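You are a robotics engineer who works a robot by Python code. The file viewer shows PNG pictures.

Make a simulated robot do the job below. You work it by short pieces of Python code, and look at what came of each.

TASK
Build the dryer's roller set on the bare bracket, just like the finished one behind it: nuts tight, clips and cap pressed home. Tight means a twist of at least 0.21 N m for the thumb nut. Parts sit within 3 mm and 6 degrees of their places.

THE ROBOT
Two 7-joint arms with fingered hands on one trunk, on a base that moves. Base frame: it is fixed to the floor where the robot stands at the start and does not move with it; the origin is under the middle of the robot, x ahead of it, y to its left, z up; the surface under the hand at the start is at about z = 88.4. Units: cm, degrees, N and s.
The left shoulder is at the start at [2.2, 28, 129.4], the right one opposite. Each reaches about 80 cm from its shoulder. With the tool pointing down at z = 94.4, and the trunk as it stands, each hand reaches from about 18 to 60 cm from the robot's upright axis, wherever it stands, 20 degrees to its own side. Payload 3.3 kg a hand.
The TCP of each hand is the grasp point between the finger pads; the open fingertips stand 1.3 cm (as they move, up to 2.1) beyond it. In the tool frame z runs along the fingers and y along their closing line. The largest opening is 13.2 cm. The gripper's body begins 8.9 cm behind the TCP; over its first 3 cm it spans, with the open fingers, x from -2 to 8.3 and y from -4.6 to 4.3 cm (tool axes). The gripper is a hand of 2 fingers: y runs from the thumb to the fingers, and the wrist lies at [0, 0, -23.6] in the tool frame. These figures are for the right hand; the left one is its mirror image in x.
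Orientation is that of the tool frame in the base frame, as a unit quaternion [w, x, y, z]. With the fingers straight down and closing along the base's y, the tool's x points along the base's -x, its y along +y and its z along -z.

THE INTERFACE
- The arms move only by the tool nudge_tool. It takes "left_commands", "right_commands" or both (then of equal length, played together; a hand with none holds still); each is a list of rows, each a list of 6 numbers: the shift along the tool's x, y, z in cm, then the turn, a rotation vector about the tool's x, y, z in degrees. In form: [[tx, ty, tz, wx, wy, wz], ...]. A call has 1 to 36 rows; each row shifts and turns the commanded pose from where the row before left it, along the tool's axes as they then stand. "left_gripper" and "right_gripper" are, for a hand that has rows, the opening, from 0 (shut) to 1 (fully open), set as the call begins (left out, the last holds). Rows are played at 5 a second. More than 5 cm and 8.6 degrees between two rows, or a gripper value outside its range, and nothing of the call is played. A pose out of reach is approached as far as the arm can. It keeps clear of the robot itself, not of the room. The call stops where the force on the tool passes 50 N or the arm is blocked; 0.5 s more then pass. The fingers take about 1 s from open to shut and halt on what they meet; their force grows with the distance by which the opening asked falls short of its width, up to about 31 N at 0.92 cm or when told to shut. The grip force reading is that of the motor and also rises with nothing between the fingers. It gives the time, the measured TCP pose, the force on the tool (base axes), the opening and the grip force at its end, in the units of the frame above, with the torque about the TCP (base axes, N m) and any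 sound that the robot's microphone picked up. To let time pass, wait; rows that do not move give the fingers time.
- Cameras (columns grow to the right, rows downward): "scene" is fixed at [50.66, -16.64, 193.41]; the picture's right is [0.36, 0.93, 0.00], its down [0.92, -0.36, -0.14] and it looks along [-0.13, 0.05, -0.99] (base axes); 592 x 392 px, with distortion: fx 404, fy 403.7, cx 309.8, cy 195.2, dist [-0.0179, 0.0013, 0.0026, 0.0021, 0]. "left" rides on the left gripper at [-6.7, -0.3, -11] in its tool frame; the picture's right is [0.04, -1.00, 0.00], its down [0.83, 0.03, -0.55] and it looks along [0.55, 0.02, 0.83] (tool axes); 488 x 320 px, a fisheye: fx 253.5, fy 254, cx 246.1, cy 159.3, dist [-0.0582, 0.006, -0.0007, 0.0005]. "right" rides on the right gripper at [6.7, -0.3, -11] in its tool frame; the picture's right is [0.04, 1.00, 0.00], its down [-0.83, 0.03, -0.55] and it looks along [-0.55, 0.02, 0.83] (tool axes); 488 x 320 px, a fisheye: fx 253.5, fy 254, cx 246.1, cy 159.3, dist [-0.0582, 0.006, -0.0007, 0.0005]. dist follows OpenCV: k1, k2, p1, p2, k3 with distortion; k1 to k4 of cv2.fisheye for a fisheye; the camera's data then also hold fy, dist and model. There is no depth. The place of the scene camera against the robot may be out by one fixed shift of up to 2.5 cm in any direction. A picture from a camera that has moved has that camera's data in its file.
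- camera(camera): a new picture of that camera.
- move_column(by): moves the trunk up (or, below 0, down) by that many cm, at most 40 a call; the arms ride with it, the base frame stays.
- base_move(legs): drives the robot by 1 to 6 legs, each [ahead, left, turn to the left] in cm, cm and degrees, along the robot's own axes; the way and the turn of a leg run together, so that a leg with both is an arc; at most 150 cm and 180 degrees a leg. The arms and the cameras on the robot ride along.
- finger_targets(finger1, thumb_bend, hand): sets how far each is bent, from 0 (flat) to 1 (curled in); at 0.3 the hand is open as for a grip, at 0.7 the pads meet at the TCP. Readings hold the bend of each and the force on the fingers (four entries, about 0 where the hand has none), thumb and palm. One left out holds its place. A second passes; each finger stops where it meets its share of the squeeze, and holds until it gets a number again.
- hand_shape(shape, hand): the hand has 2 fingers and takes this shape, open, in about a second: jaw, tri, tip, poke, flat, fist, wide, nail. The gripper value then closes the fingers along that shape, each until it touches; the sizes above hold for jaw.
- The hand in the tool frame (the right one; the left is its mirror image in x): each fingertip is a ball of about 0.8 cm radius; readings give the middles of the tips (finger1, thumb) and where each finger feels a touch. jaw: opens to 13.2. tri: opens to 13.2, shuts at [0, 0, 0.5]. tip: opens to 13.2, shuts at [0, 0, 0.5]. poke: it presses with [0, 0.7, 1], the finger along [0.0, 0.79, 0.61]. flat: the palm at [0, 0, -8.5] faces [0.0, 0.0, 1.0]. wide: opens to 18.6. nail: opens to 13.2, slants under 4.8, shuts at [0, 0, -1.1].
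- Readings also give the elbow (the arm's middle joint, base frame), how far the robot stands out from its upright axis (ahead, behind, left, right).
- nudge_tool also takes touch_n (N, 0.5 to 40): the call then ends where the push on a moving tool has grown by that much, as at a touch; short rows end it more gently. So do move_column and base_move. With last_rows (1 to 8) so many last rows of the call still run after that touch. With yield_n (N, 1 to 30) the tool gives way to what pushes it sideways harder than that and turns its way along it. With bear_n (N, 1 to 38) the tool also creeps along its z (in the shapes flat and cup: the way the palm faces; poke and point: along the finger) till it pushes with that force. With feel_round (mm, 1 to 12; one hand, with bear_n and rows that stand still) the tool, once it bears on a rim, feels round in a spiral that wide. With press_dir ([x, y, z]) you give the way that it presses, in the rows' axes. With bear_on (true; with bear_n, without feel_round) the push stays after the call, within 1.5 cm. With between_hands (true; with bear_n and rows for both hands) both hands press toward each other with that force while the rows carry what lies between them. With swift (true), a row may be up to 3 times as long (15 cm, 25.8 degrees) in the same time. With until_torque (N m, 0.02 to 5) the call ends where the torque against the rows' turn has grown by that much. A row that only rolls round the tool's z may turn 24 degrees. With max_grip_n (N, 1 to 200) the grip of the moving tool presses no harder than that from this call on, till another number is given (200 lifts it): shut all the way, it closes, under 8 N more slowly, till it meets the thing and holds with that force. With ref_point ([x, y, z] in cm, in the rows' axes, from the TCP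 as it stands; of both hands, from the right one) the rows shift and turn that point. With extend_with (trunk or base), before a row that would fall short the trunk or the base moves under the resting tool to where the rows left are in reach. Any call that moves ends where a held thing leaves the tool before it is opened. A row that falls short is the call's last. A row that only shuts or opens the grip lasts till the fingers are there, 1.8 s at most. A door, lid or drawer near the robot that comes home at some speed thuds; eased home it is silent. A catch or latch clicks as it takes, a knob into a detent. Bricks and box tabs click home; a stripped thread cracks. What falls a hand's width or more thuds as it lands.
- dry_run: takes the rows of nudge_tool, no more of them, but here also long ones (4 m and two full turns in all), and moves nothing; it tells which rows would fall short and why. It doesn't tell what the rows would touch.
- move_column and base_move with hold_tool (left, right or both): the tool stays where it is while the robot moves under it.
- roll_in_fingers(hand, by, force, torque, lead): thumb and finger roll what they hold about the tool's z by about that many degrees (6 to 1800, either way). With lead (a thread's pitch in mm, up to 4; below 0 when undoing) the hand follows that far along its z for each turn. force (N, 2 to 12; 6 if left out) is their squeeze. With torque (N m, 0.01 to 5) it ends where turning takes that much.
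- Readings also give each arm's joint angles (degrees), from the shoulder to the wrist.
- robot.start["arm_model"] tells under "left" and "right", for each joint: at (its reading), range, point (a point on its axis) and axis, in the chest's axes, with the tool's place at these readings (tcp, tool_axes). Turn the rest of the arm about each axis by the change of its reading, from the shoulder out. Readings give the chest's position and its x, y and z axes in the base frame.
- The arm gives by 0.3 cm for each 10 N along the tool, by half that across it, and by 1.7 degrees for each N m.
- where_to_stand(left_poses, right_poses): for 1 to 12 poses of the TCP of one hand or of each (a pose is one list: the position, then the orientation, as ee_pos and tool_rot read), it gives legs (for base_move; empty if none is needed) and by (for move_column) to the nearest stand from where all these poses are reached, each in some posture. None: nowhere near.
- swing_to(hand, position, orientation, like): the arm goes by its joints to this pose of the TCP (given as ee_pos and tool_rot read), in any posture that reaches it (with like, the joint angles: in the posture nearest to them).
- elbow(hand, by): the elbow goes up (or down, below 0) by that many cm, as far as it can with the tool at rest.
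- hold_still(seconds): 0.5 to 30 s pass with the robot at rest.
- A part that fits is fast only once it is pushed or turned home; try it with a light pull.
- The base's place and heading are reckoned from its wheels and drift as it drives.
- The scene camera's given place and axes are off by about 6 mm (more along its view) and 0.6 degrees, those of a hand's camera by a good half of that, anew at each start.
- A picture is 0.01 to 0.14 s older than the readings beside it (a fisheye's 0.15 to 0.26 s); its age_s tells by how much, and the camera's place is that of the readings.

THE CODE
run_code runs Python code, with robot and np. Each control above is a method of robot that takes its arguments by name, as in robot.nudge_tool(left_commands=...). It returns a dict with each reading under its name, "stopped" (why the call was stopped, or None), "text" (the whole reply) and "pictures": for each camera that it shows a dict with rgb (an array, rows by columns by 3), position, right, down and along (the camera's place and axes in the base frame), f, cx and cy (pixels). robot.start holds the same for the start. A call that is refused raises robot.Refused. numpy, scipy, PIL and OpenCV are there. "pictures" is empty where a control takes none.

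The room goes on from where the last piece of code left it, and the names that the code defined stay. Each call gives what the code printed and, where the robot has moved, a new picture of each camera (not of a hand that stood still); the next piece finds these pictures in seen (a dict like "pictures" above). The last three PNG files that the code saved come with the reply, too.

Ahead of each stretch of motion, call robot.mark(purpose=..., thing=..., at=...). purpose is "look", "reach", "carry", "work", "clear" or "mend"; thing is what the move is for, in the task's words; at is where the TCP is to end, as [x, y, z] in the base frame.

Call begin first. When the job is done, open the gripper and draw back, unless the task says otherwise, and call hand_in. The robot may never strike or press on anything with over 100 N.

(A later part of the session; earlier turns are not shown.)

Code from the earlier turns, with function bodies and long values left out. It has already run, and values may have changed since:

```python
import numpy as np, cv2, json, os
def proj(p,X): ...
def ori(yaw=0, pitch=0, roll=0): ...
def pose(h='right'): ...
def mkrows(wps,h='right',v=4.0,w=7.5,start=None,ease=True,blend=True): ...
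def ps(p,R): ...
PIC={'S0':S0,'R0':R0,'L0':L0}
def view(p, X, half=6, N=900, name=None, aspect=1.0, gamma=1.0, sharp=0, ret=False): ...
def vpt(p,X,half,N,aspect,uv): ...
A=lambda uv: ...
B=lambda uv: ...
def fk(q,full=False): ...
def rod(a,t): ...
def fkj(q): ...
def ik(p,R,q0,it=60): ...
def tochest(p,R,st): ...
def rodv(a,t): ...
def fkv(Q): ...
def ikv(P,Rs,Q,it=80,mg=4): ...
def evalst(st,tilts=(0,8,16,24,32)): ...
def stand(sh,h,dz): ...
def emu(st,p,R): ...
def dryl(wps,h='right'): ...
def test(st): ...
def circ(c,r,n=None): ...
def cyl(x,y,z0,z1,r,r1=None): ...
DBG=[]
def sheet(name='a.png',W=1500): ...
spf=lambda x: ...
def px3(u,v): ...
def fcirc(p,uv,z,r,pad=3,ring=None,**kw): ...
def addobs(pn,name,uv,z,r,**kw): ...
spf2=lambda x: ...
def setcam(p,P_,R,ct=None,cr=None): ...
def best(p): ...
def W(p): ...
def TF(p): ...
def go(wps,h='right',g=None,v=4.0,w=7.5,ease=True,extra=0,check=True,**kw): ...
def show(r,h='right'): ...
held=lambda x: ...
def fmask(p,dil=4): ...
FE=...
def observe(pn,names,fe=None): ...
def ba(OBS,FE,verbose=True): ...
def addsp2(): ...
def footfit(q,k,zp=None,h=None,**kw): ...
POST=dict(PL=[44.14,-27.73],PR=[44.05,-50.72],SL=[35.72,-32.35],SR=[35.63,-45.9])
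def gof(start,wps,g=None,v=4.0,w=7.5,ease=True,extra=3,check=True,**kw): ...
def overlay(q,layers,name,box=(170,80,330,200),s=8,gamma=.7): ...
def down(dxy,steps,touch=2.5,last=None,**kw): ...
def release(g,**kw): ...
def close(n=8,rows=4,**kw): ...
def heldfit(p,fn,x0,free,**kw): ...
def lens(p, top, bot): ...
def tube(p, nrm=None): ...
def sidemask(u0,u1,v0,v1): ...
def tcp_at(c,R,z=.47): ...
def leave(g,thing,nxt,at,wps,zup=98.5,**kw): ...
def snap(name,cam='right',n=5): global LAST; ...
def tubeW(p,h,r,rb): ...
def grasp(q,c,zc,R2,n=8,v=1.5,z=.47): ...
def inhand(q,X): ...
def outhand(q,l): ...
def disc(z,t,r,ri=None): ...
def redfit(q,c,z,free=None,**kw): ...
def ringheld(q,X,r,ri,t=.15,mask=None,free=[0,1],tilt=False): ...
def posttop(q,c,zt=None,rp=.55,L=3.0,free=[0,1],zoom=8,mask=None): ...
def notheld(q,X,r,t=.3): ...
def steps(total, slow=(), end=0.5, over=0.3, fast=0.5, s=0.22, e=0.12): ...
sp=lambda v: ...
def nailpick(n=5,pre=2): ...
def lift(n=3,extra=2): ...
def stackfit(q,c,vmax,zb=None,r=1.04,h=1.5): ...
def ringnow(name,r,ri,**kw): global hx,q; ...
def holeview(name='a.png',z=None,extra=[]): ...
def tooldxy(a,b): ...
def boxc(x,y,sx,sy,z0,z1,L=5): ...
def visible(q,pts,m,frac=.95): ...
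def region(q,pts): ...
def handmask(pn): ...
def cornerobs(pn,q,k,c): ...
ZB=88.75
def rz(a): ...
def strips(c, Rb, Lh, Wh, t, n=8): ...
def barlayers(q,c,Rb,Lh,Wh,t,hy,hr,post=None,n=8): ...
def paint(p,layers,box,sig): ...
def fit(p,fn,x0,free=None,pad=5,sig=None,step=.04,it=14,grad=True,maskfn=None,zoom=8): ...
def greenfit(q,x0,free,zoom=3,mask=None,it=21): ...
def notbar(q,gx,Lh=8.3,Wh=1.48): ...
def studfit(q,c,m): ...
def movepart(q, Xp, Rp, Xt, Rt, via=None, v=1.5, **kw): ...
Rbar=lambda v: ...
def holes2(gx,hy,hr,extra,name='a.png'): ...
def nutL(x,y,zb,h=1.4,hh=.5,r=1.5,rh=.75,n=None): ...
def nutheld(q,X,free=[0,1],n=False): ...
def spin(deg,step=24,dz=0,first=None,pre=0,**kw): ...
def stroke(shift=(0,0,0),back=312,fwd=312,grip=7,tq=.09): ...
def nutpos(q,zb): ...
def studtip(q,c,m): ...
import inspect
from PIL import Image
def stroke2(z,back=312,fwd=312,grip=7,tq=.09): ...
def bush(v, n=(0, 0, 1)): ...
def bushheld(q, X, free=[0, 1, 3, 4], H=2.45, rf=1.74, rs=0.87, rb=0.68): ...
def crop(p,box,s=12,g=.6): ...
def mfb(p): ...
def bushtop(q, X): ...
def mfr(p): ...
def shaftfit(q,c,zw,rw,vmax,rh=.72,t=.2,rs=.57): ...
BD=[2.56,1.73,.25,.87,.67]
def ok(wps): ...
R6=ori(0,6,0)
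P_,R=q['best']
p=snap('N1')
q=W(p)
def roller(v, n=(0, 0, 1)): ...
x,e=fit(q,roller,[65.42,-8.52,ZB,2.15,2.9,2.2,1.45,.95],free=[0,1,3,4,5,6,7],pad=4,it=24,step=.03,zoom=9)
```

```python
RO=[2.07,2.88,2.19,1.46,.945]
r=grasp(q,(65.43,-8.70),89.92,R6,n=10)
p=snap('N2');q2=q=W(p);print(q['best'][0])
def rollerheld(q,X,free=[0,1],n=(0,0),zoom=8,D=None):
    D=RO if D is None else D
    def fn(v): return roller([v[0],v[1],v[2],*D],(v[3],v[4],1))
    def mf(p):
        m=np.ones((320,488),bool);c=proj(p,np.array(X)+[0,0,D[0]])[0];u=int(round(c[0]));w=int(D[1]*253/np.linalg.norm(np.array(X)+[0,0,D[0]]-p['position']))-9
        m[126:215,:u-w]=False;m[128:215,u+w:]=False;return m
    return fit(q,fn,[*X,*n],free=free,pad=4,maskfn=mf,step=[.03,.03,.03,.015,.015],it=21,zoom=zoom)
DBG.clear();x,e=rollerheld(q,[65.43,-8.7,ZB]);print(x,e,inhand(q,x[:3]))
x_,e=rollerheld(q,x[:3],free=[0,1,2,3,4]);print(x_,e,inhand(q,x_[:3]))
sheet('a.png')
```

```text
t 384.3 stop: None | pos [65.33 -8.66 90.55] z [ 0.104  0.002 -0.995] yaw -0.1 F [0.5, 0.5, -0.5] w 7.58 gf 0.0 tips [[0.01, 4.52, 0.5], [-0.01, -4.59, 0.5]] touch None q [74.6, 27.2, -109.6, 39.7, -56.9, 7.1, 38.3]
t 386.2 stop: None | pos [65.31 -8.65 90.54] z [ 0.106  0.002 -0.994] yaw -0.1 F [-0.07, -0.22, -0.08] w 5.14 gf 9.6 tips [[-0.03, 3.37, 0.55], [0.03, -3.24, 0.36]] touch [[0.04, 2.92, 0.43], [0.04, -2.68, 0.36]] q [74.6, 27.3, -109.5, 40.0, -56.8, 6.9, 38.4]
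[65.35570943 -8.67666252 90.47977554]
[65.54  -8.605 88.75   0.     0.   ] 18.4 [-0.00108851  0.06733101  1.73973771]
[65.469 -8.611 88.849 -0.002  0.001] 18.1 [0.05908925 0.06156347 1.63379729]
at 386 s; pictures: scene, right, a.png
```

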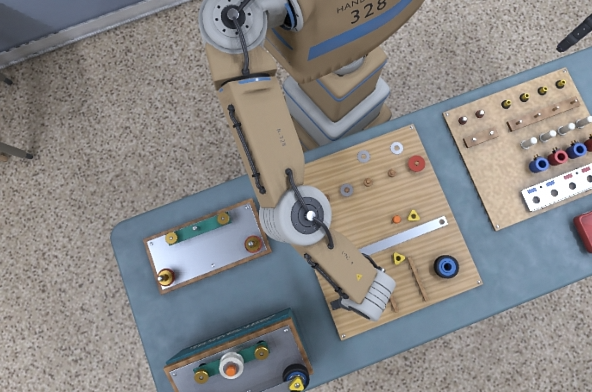

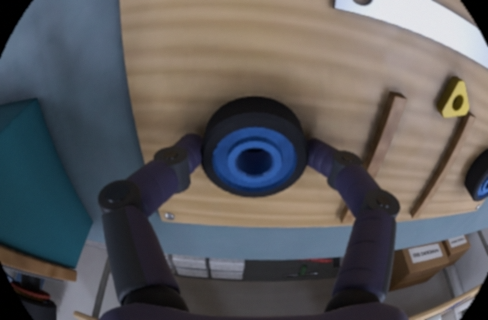

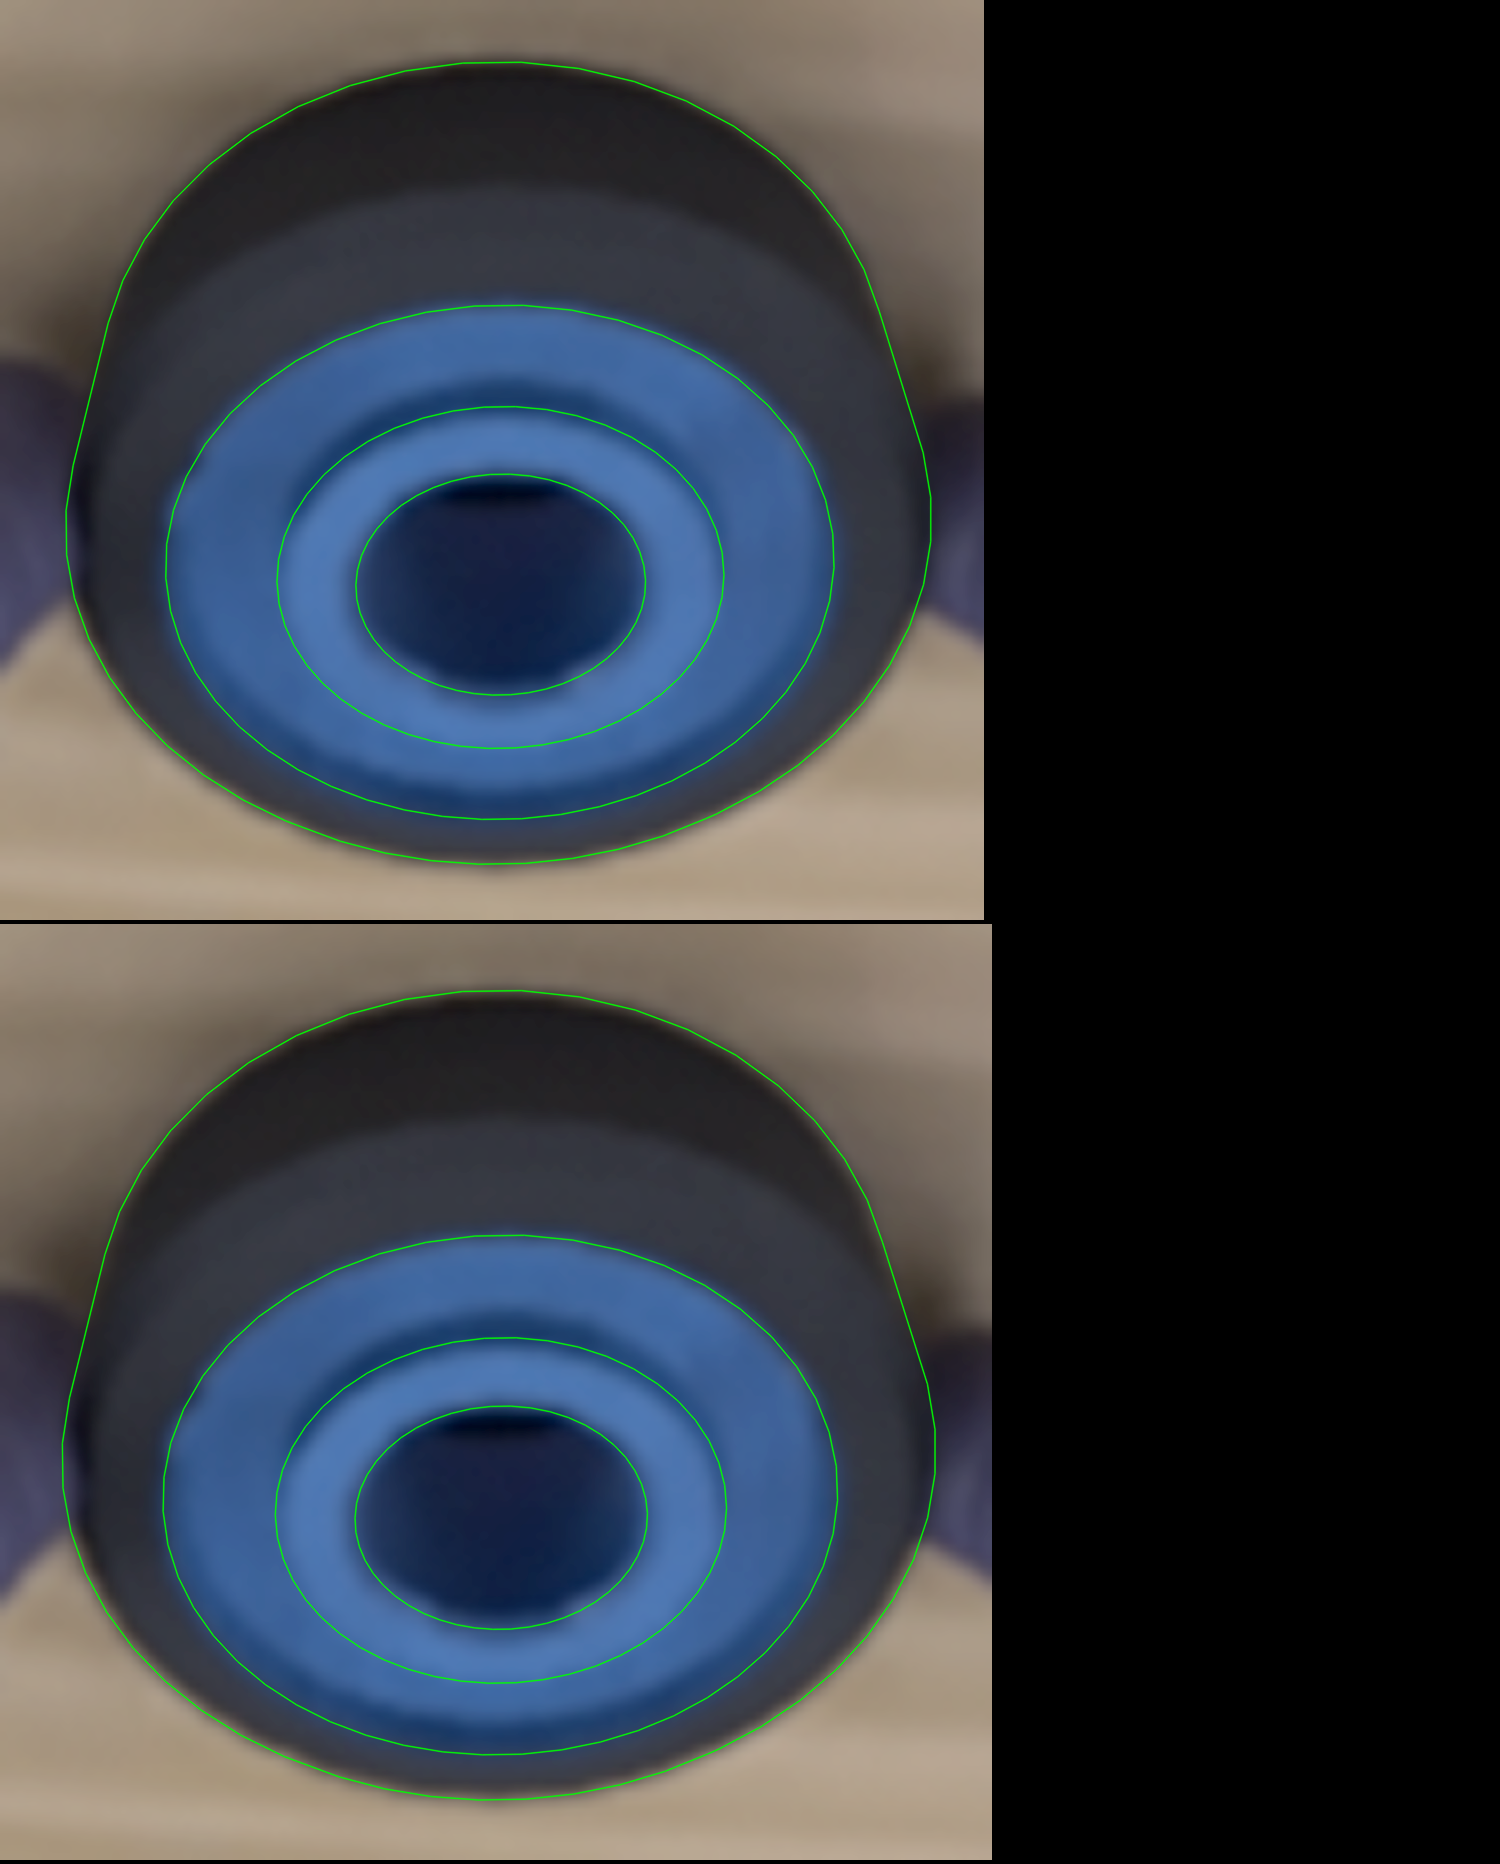

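```python
HL=inhand(q,np.array([65.5,-8.607,88.8]));print(HL)
T=np.array([*POST['PR'],96.9])-R6@HL
robot.mark(purpose='carry',thing='roller',at=[float(T[0]),float(T[1]),93.4])
P_,R=q['best']
r=gof((P_,R),[(P_+[-.3,0,2.5],R),([55,-16,99.0],R6),([T[0]+1.2,T[1]+4,T[2]+.3],R6),(T,R6)])
p=snap('N3');q3=q=W(p);print(q['best'][0],T)
DBG.clear();hx,e=rollerheld(q,outhand(q,HL),free=[0,1,3,4],zoom=6);print(hx,e,outhand(q,HL))
def basefit(q,c,vmax,zoom=10):
    def mf(p):
        m=np.zeros((320,488),bool);m[:]=True
        cv2.fillConvexPoly(mm:=np.ones((320,488),np.uint8),cv2.convexHull(np.round(proj(p,roller([hx[0],hx[1],hx[2],RO[0],RO[1]+.15,2,1,.5])[0])).astype(np.int32)),0);return (mm>0)&fmask(p,2)
    def fn(v): return [cyl(v[0],v[1],91.23,91.43,2.15),cyl(v[2],v[3],91.43,91.68,1.73)]
    return fit(q,fn,[*c,*c],pad=3,maskfn=mf,it=21,step=.03,zoom=zoom)
xs,e=basefit(q,POST['PR'],97);print(xs,e)
sheet('a.png')
```

```text
[0.03342323 0.06544735 1.68579893]
t 390.5 stop: None | pos [ 43.75 -50.73  98.7 ] z [ 0.1   -0.002 -0.995] yaw -0.0 F [0.01, 0.14, -0.34] w 5.14 gf 9.9 tips [[-0.03, 3.37, 0.55], [0.03, -3.24, 0.36]] touch [[-0.05, 2.94, 0.57], [-0.01, -2.76, 0.36]] q [75.0, 100.8, -105.0, 71.2, -56.3, 12.3, -5.9]
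[ 43.79284578 -50.75364123  98.70751488] [ 43.73702616 -50.74544735  98.58005763]
[ 43.94  -50.692  97.027   0.      0.006] 25.9 [ 43.92794019 -50.69373984  97.02659851]
[ 44.017 -50.589  44.086 -50.649] 12.3
at 391 s; pictures: scene, right, a.png
```

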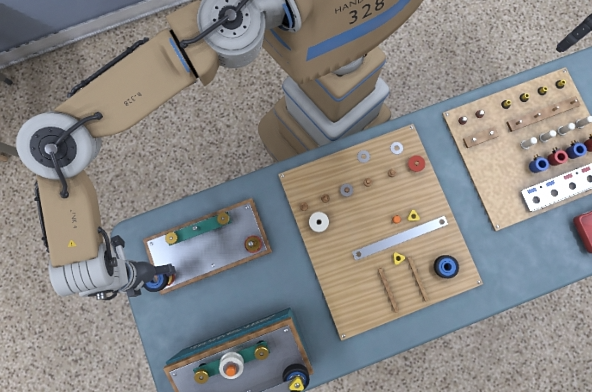

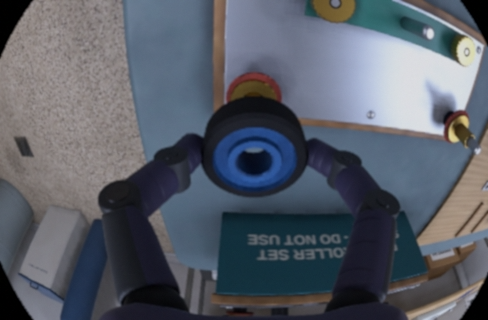

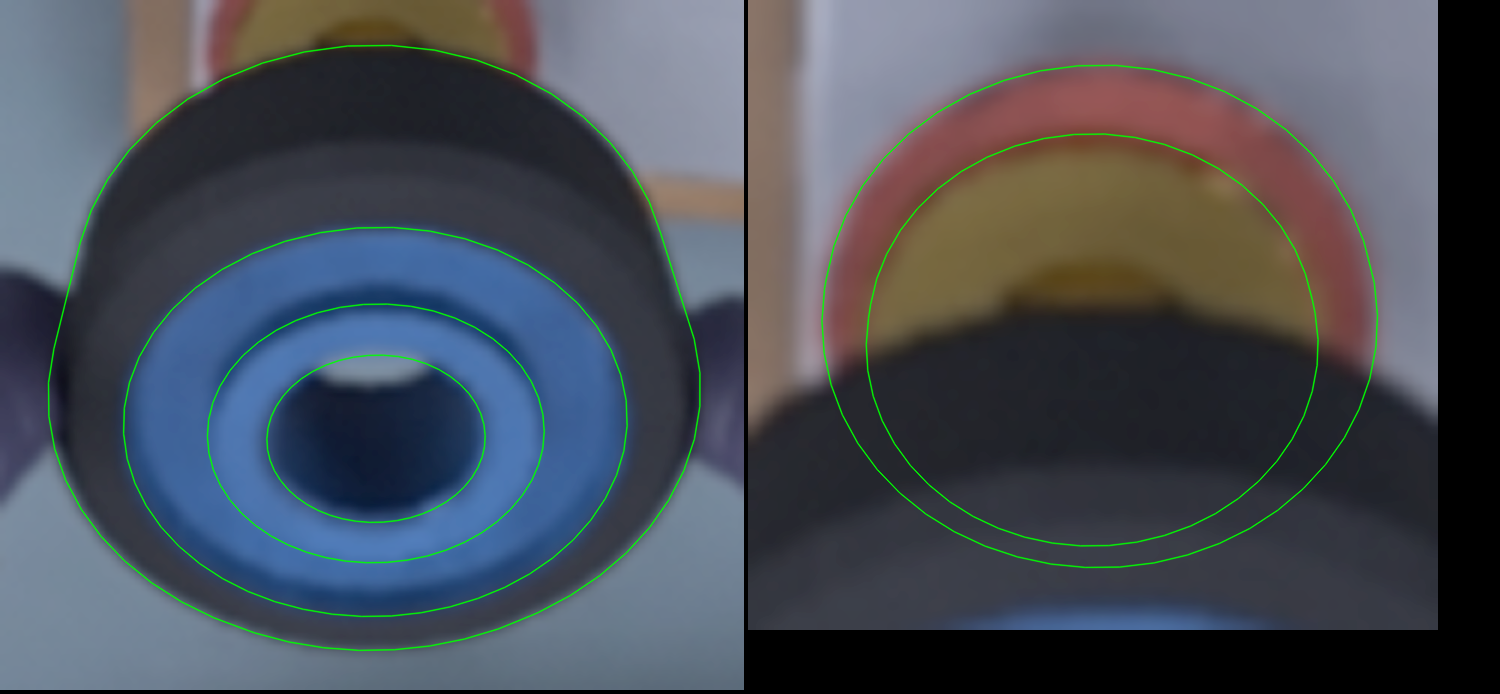

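```python
r=down((.12,.04),steps(5.35,slow=[(2.6,3.5)]),touch=3.0)
p=snap('N4');q=W(p);print(q['best'][0],outhand(q,HL))
DBG.clear();hx,e=rollerheld(q,outhand(q,HL),free=[0,1,3,4],zoom=8);print(hx,e);sheet('a.png')
```

```text
t 394.7 stop: stopped in row 19 (right hand): the force on the tool changed by as much as was asked; the commanded pose now lies on the row's line, as far along as the tool got | pos [ 43.9  -50.73  93.51] z [ 0.102 -0.002 -0.995] yaw -0.0 F [0.6, 0.4, 0.3] w 5.12 gf 9.7 tips [[-0.03, 3.37, 0.55], [0.03, -3.24, 0.36]] touch [[0.0, 2.87, 0.44], [0.05, -2.61, 0.39]] q [70.0, 94.2, -117.4, 67.2, -39.1, 17.6, 1.8]
   > stopped in row 19 (right hand): the force on the tool changed by as much as was asked; the commanded pose now lies on the row's line, as far along as the tool got
[ 43.86518792 -50.68770103  93.4994792 ] [ 44.00105259 -50.62591109  91.81869328]
[ 44.051 -50.605  91.819  -0.017  -0.001] 26.1
at 395 s; pictures: scene, right, a.png
```

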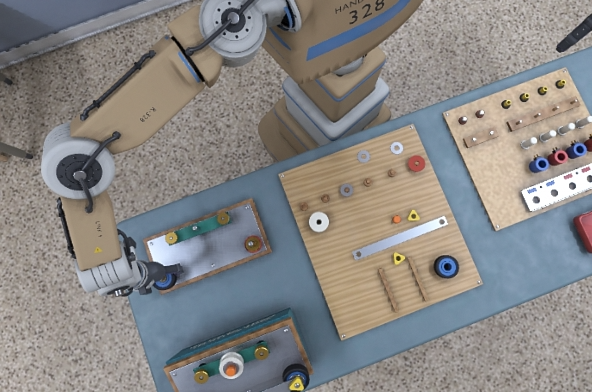

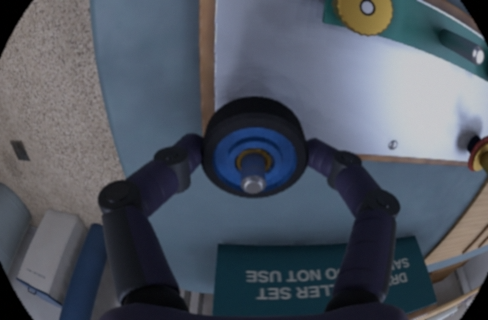

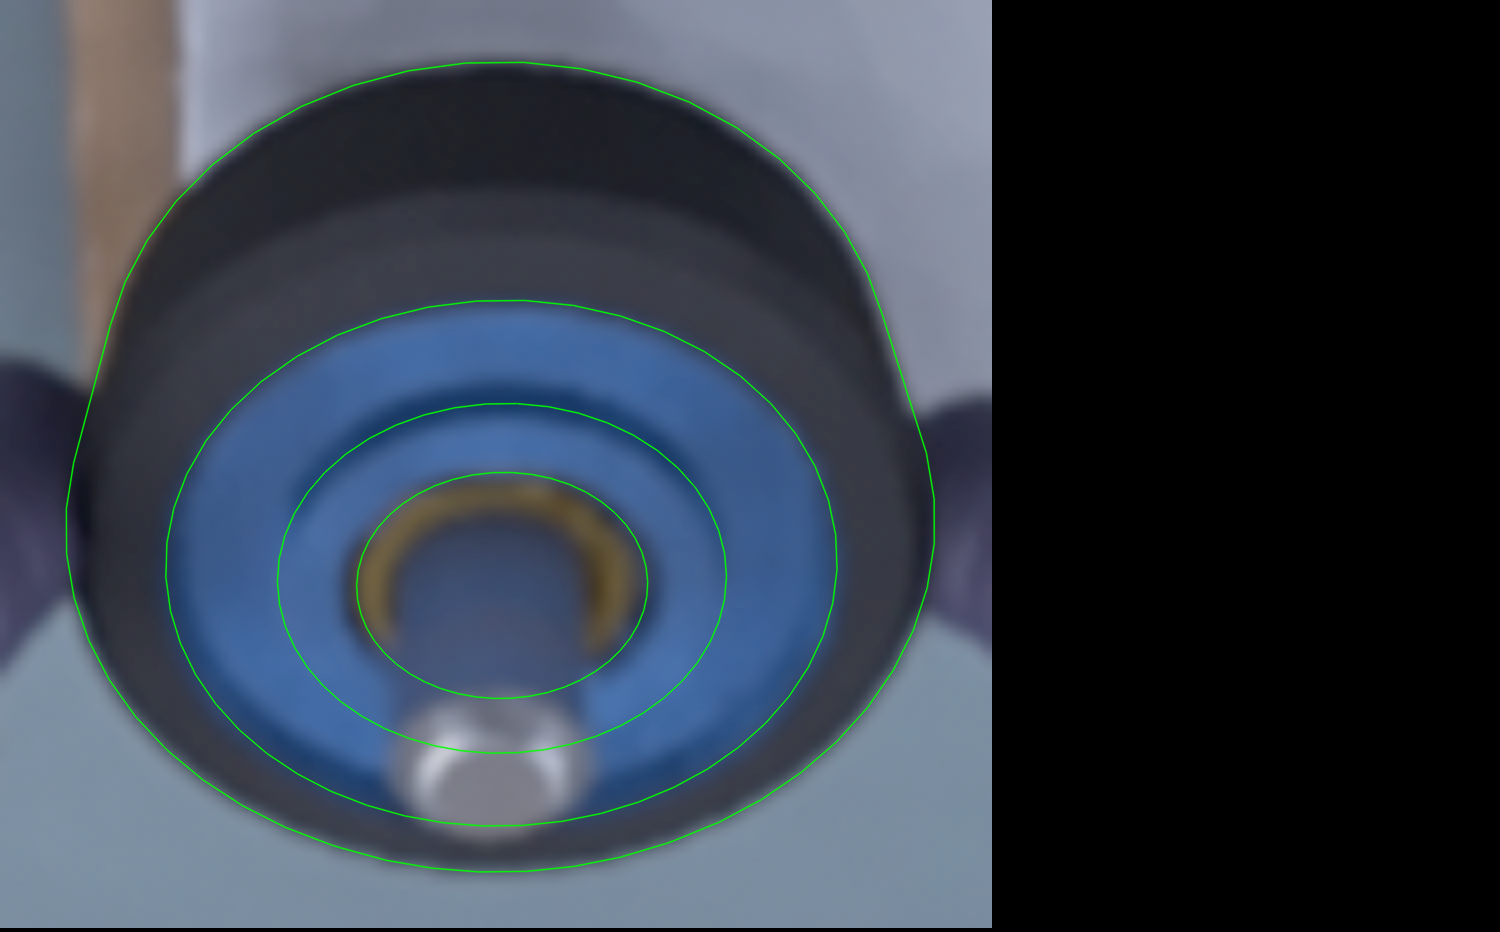

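```python
P_,R=q['best']
for yaw,pit in((30,12),(30,16),(30,20),(30,24),(30,28),(20,24),(40,24)):
    Rr=ori(yaw,pit,0)
    print(yaw,pit,ok([(np.r_[P_[:2],98.5],R),([54,-16,98.5],Rr),([66,14.6,94],Rr),(tcp_at([67.2,15.3,89.85],Rr),Rr),([60,5,98],Rr),([44.2,-27.7,98.5],Rr),([44.2,-27.7,93.2],Rr)]))
```

```text
30 12 right hand would fall short: row 4 (row 4: the arm is stretched; short by 3.5 cm and 0.0 degrees; another posture of the arm reaches the last pose; with extend_with the robot looks for a place from which the rows are in reach)
30 16 right hand would fall short: row 4 (row 4: joint 3 at its end (1 is at the shoulder); short by 3.1 cm and 0.0 degrees; another posture of the arm reaches the last pose; with extend_with the robot looks for a place from which the r
30 20 every row is in reach
30 24 every row is in reach
30 28 every row is in reach
20 24 every row is in reach
40 24 every row is in reach
at 395 s; pictures: scene
```

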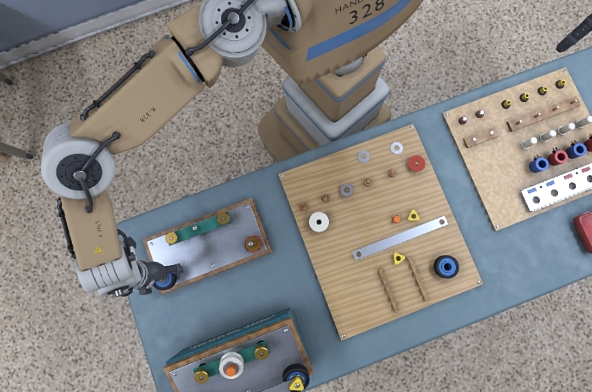

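```python
R25=ori(30,25,0)
G=tcp_at([67.0,15.15,89.92],R25)
r=leave(7.6/13.2,'roller','second roller',G,[([54,-14,98.0],ori(20,18,0)),(G+[-.9,-.5,3.4],R25)])
p=snap('O1');q=W(p);print(q['best'][0])
DBG.clear();x,e=fit(q,roller,[67.0,15.15,ZB,*RO],free=[0,1],pad=4,it=24,step=.04,zoom=8);print(x,e)
x_,e=fit(q,roller,x,free=[0,1,2],pad=4,it=24,step=.04,zoom=8);print(x_,e)
sheet('a.png')
```

```text
t 396.1 stop: None | pos [ 43.88 -50.74  93.47] z [ 0.102 -0.002 -0.995] yaw -0.0 F [-0.14, -0.03, 0.52] w 7.65 gf 0.1 tips [[0.0, 4.59, 0.59], [-0.02, -4.68, 0.47]] touch None q [70.0, 94.2, -117.5, 67.3, -39.0, 17.6, 1.9]
t 401.7 stop: None | pos [66.09 14.43 93.77] z [ 0.367  0.214 -0.905] yaw 30.1 F [0.25, 0.01, -0.04] w 7.65 gf 0.1 tips [[0.0, 4.59, 0.59], [-0.02, -4.68, 0.47]] touch None q [72.8, 11.4, -100.9, 47.2, -44.8, -13.8, 23.1]
[66.02170148 14.37035808 93.72613368]
[67.167 15.    88.75   2.07   2.88   2.19   1.46   0.945] 23.2
[67.117 14.967 88.803  2.07   2.88   2.19   1.46   0.945] 23.0
at 402 s; pictures: scene, right, a.png
```

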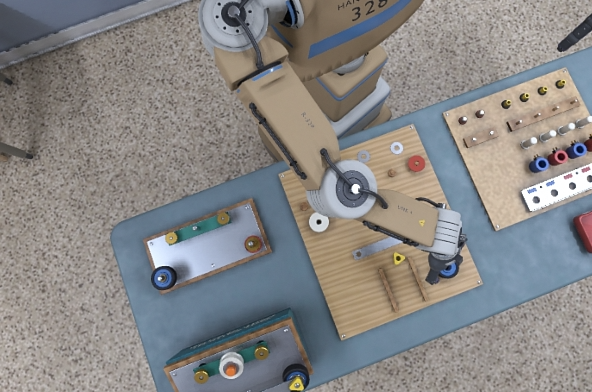

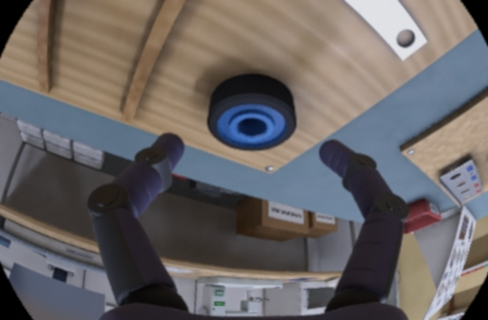

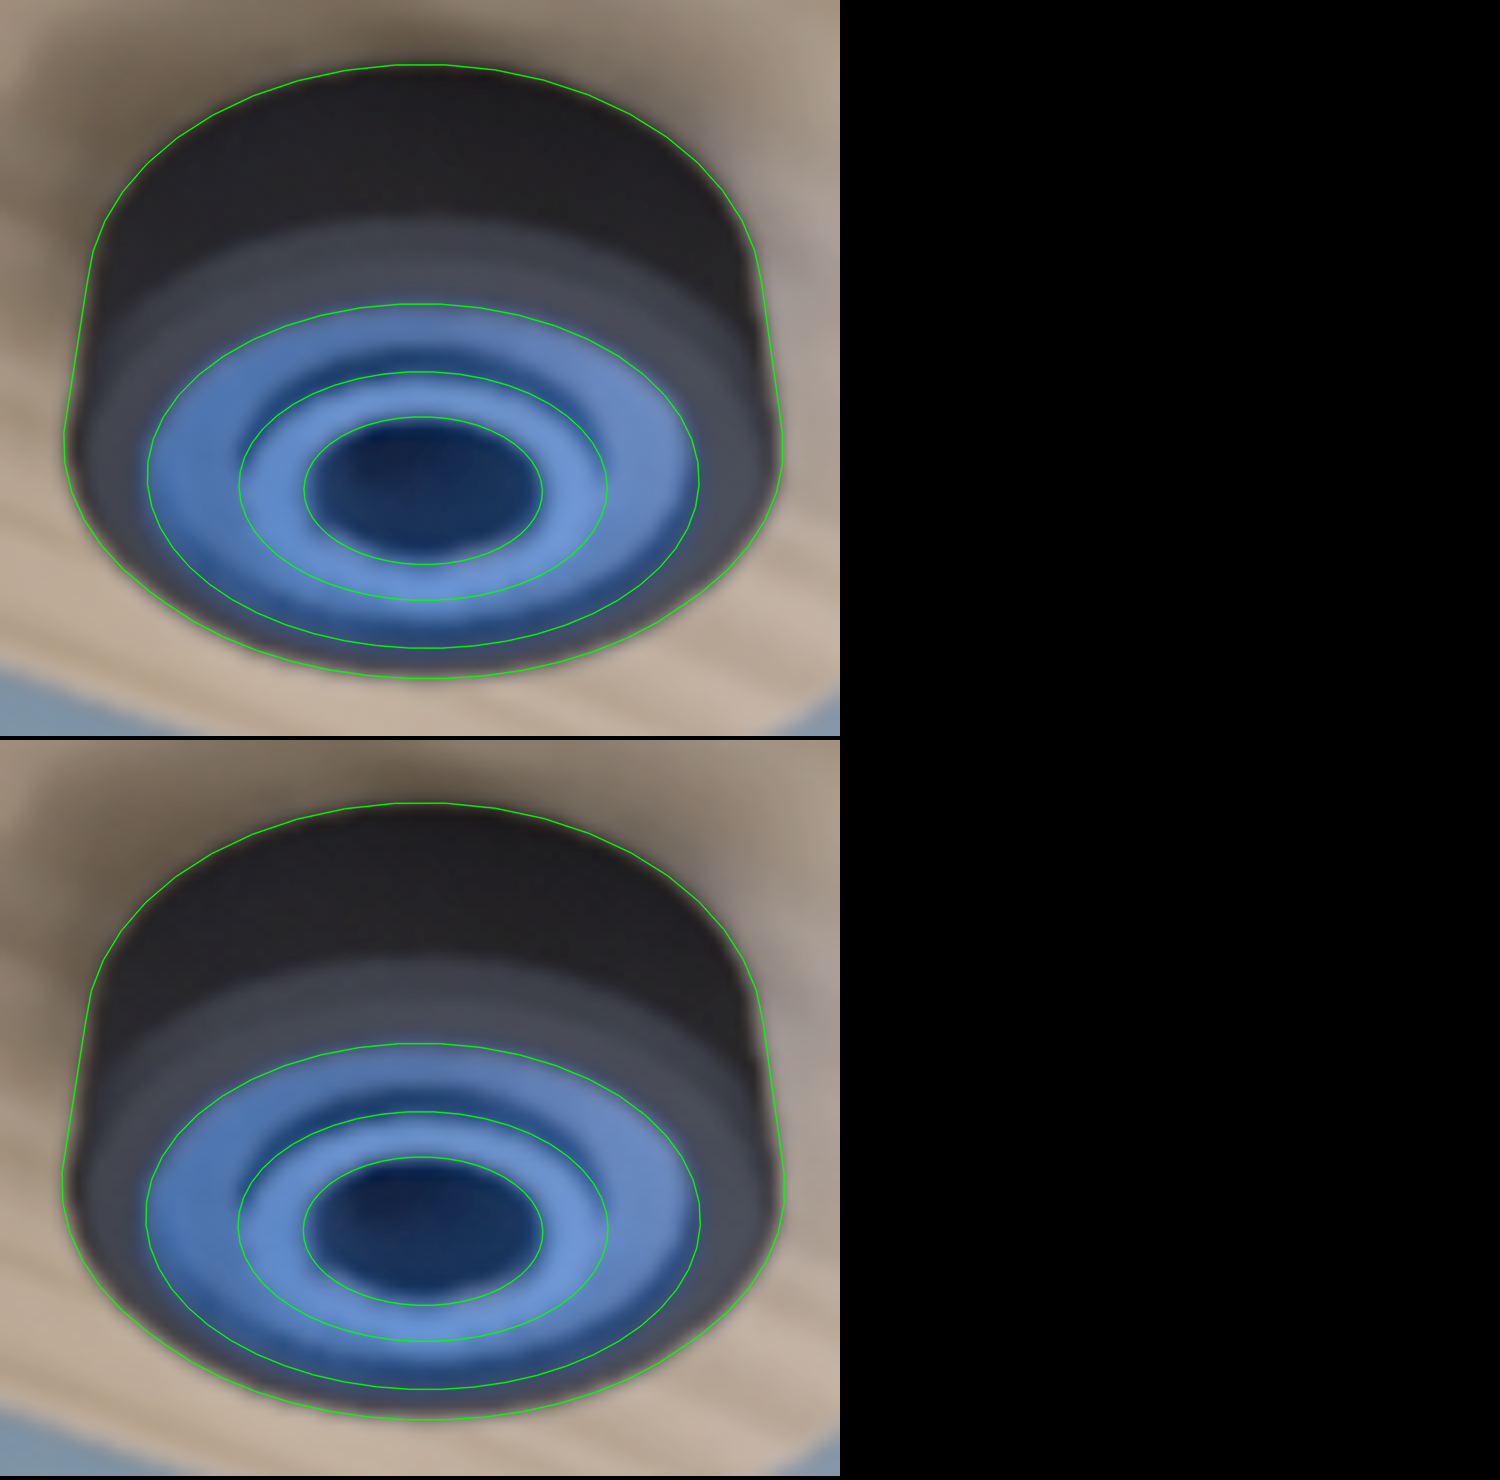

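```python
r=grasp(q,(67.1,14.96),89.92,R25,n=10)
p=snap('O2');q2=q=W(p);print(q['best'][0])
DBG.clear();x,e=rollerheld(q,[67.1,14.96,ZB+.05]);print(x,e,inhand(q,x[:3]))
x_,e=rollerheld(q,x[:3],free=[0,1,2,3,4]);print(x_,e,inhand(q,x_[:3]));DBG.pop(0)
sheet('a.png')
```

```text
t 403.0 stop: None | pos [67.08 15.14 90.3 ] z [ 0.365  0.21  -0.907] yaw 29.7 F [-0.2, -0.5, 0.0] w 7.65 gf 0.0 tips [[0.0, 4.59, 0.59], [-0.02, -4.68, 0.47]] touch None q [68.4, -0.4, -107.2, 21.8, -39.5, -1.0, 18.5]
t 405.4 stop: None | pos [67.09 15.13 90.27] z [ 0.365  0.209 -0.907] yaw 29.6 F [-0.07, 0.08, -0.07] w 5.08 gf 9.5 tips [[0.04, 3.33, 0.48], [0.06, -3.31, 0.55]] touch [[0.07, 2.9, 0.52], [-0.05, -2.69, 0.51]] q [68.4, -0.4, -107.2, 22.0, -39.5, -1.2, 18.5]
[67.05802971 15.07122368 90.26808931]
[67.043 15.161 88.8    0.     0.   ] 25.2 [0.58844293 0.08386474 1.34546406]
[66.928 15.084 88.879  0.007  0.007] 25.1 [0.68050499 0.07409971 1.21575584]
at 405 s; pictures: scene, right, a.png
```

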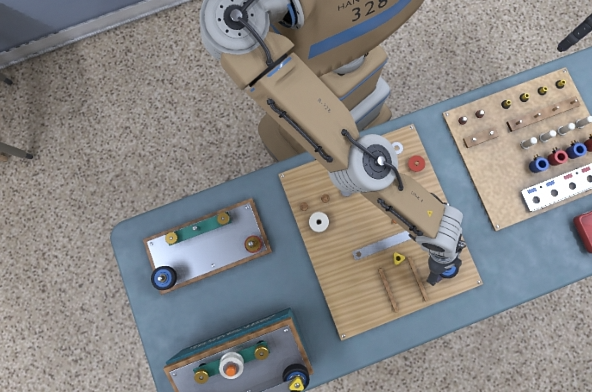

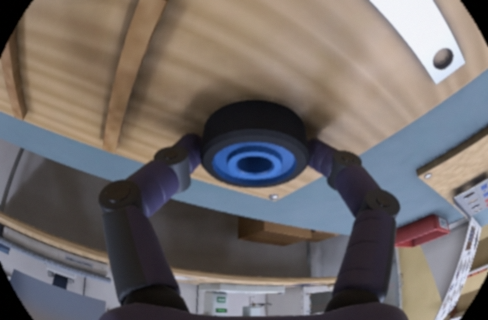

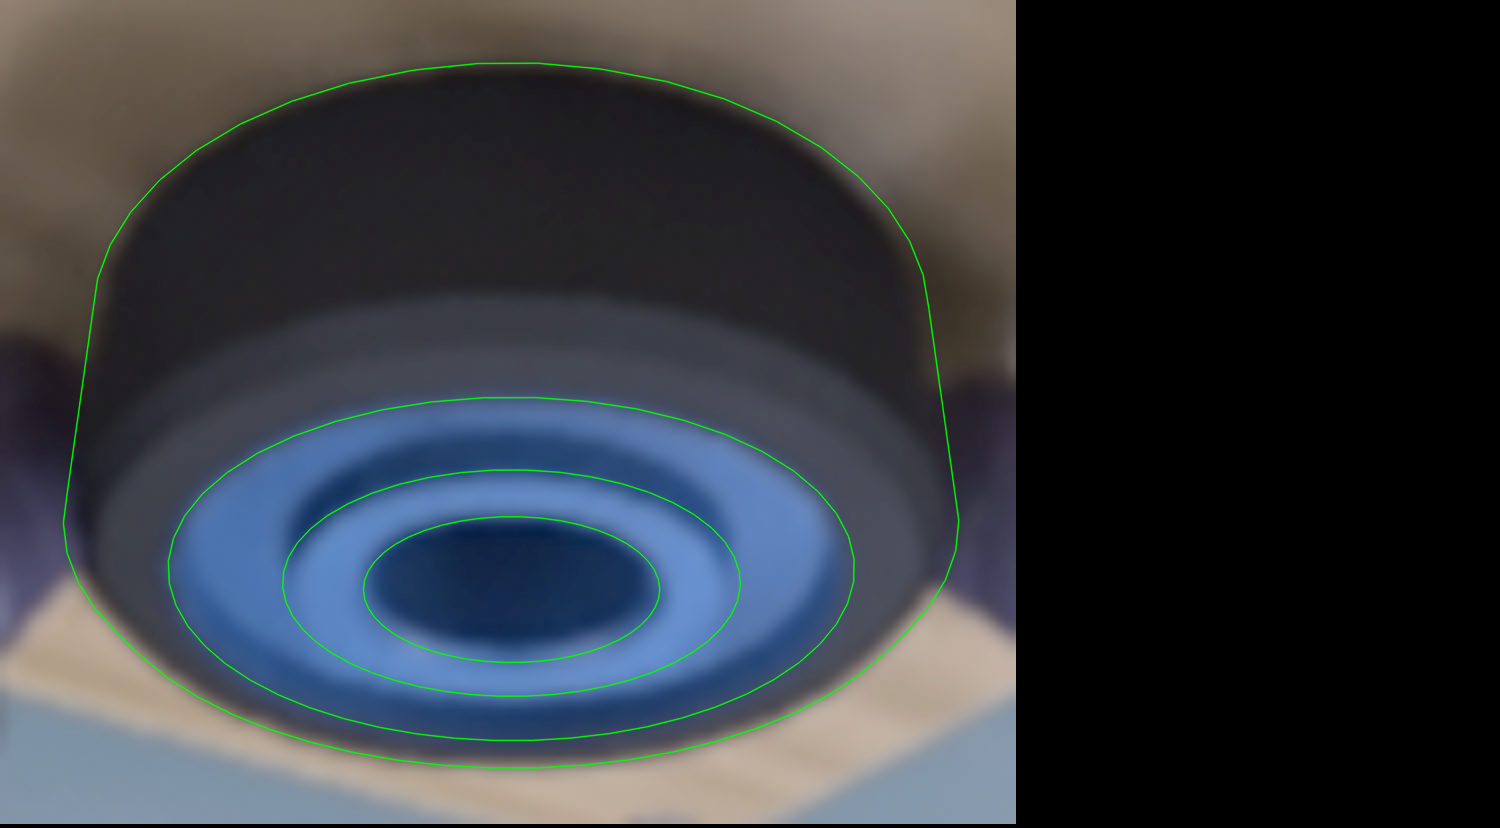

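```python
HL=inhand(q,np.array([67.07,15.175,88.78]));print(HL)
Rp=ori(15,25,0);T=np.array([*POST['PL'],96.9])-Rp@HL
robot.mark(purpose='carry',thing='second roller',at=[float(T[0]),float(T[1]),93.3])
P_,R=q['best']
r=gof((P_,R),[(P_+[-.5,-.3,2.5],R),([59,2,98.6],ori(25,25,0)),([T[0]+1.8,T[1]+3.6,T[2]+.3],Rp),(T,Rp)])
p=snap('O3');q3=q=W(p);print(q['best'][0],T)
DBG.clear();hx,e=rollerheld(q,outhand(q,HL),free=[0,1,3,4],zoom=6);print(hx,e,outhand(q,HL))
xs,e=basefit(q,POST['PL'],97);print(xs,e)
sheet('a.png')
```

```text
[0.56927194 0.08261421 1.37638184]
t 409.4 stop: None | pos [ 44.06 -27.99  98.54] z [ 0.411  0.109 -0.905] yaw 15.1 F [-0.22, -0.19, -0.4] w 5.06 gf 10.2 tips [[0.04, 3.33, 0.48], [0.06, -3.31, 0.55]] touch [[0.01, 2.87, 0.45], [-0.03, -2.79, 0.47]] q [58.4, 106.2, -107.0, 126.6, -18.2, -23.7, 6.2]
[ 44.05092471 -28.03020941  98.51776292] [ 44.13787395 -27.79681617  98.3880103 ]
[ 44.067 -27.985  97.03   -0.015   0.01 ] 29.5 [ 44.09664872 -27.93547596  97.02972478]
[ 44.139 -27.597  44.469 -27.342] 23.5
at 409 s; pictures: scene, right, a.png
```

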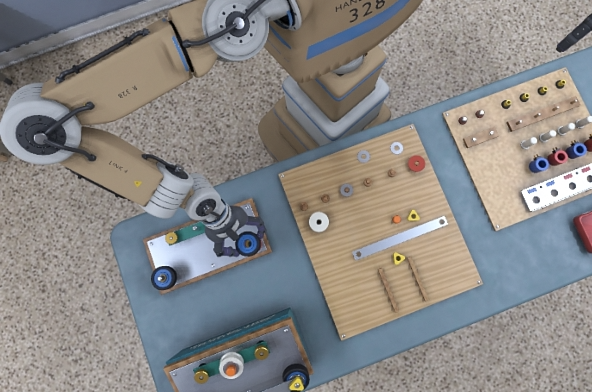

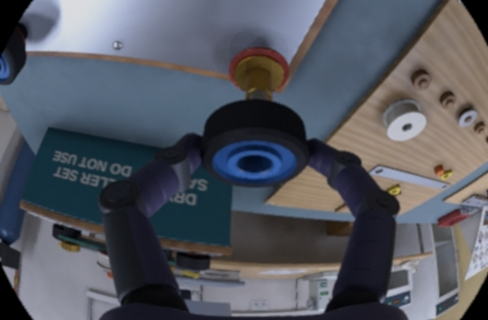

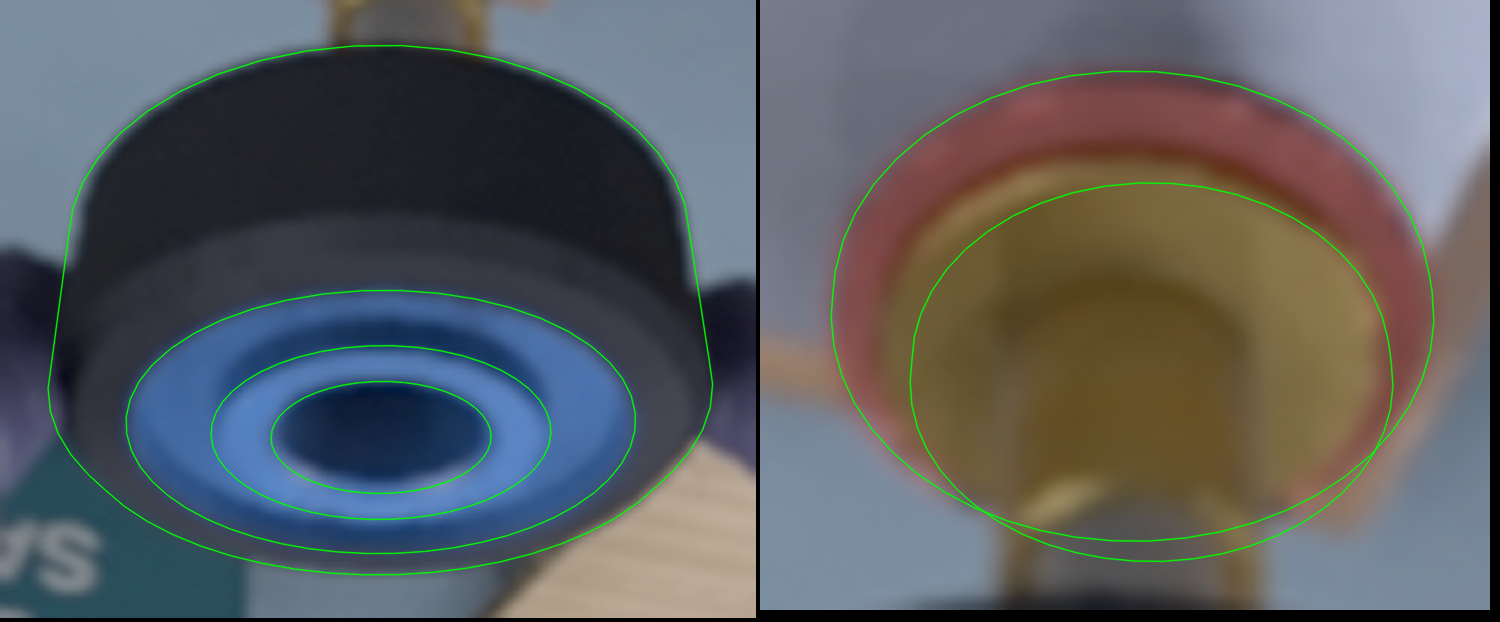

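```python
def roller2(v,n=(0,0,1)):
    n=np.array(n,float);n/=np.linalg.norm(n);c=np.array(v[:3],float);H,ro,rl,rh,rb,ch,cv,rec=v[3:11]
    top=circ(c+n*H,rl,n);return [np.vstack([circ(c,ro-ch,n),circ(c+n*cv,ro,n),circ(c+n*(H-cv),ro,n),circ(c+n*H,ro-ch,n)]),np.vstack([circ(c+n*(H-cv),ro,n),circ(c+n*H,ro-ch,n)]),top,
       lens(QQ,top,circ(c+n*(H-rec),rl,n)),np.vstack([circ(c+n*(H-rec),rh,n),circ(c+n*H,rh,n)]),circ(c+n*H,rh,n),circ(c+n*H,rb,n)]
DBG.clear();res=[]
for nm,c in(('N1',(65.44,-8.7)),('O1',(67.15,15.0))):
    QQ=W(PIC[nm]);x,e=fit(QQ,roller2,[*c,ZB,2.1,2.88,2.19,1.46,.945,.25,.25,.3],free=[0,1,3,4,5,6,7,8,9,10],pad=4,it=30,step=.025,zoom=6);print(nm,x,e);res.append(x[3:])
RO2=list(np.mean(res,0))
def rollerheld2(q,X,free=[0,1],n=(0,0),zoom=6):
    global QQ;QQ=q;D=RO2
    def fn(v): return roller2([v[0],v[1],v[2],*D],(v[3],v[4],1))
    def mf(p):
        m=np.ones((320,488),bool);c=proj(p,np.array(X)+[0,0,D[0]])[0];u=int(round(c[0]));w=int(D[1]*253/np.linalg.norm(np.array(X)+[0,0,D[0]]-p['position']))-7
        m[128:215,:u-w]=False;m[131:215,u+w:]=False;return m
    return fit(q,fn,[*X,*n],free=free,pad=4,maskfn=mf,step=[.03,.03,.03,.015,.015],it=24,zoom=zoom)
for qq in(q2,q3):
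    x,e=rollerheld2(qq,outhand(qq,HL),free=[0,1,2,3,4]);print(x,e,inhand(qq,x[:3]))
def mf(p):
    m=np.zeros((320,488),bool);m[:97]=True;return m
xs,e=fit(q3,lambda v:[cyl(v[0],v[1],91.23,91.43,2.15)]+bush([v[2],v[3],91.43,*BD])[:4]+[cyl(v[2],v[3],94,96,.57)],[44.14,-27.6,44.14,-27.6],pad=3,maskfn=mf,it=21,step=.03,zoom=9);print(xs,e)
sheet('a.png')
```

```text
N1 [65.445 -8.696 88.75   2.083  2.887  2.21   1.408  0.965  0.25   0.23
  0.447] 9.7
O1 [67.101 14.955 88.75   2.151  2.836  2.189  1.387  0.948  0.177  0.184
  0.367] 11.5
[67.034 15.14  88.782  0.004  0.001] 15.6 [0.61254161 0.0700713  1.35412401]
[ 44.117 -27.969  96.969  -0.017   0.006] 23.4 [0.58520032 0.04507081 1.43606697]
[ 44.142 -27.591  44.159 -27.652] 19.7
at 409 s; pictures: none, as the robot has not moved
```

```python
q=q3;HL=inhand(q,x[:3])
r=down((.05,.31),[.15]+steps(5.1,slow=[(2.45,3.3)]),touch=3.0)
p=snap('O4');q=W(p);print(q['best'][0],outhand(q,HL))
DBG.clear();DBG.append(crop(p,(185,85,325,215),8,.8));sheet('a.png')
```

```text
t 411.8 stop: stopped in row 10 (right hand): the force on the tool changed by as much as was asked; the commanded pose now lies on the row's line, as far along as the tool got | pos [ 44.22 -27.67  95.74] z [ 0.411  0.109 -0.905] yaw 15.1 F [0.5, -0.4, 0.3] w 5.06 gf 9.6 tips [[0.04, 3.33, 0.48], [0.06, -3.31, 0.55]] touch [[0.04, 2.88, 0.51], [-0.06, -2.75, 0.51]] q [56.2, 100.9, -111.8, 122.8, -10.3, -25.2, 4.2]
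   > stopped in row 10 (right hand): the force on the tool changed by as much as was asked; the commanded pose now lies on the row's line, as far along as the tool got
[ 44.17292194 -27.66174957  95.75721108] [ 44.23987402 -27.59901107  94.208547  ]
at 412 s; pictures: scene, right, a.png
```

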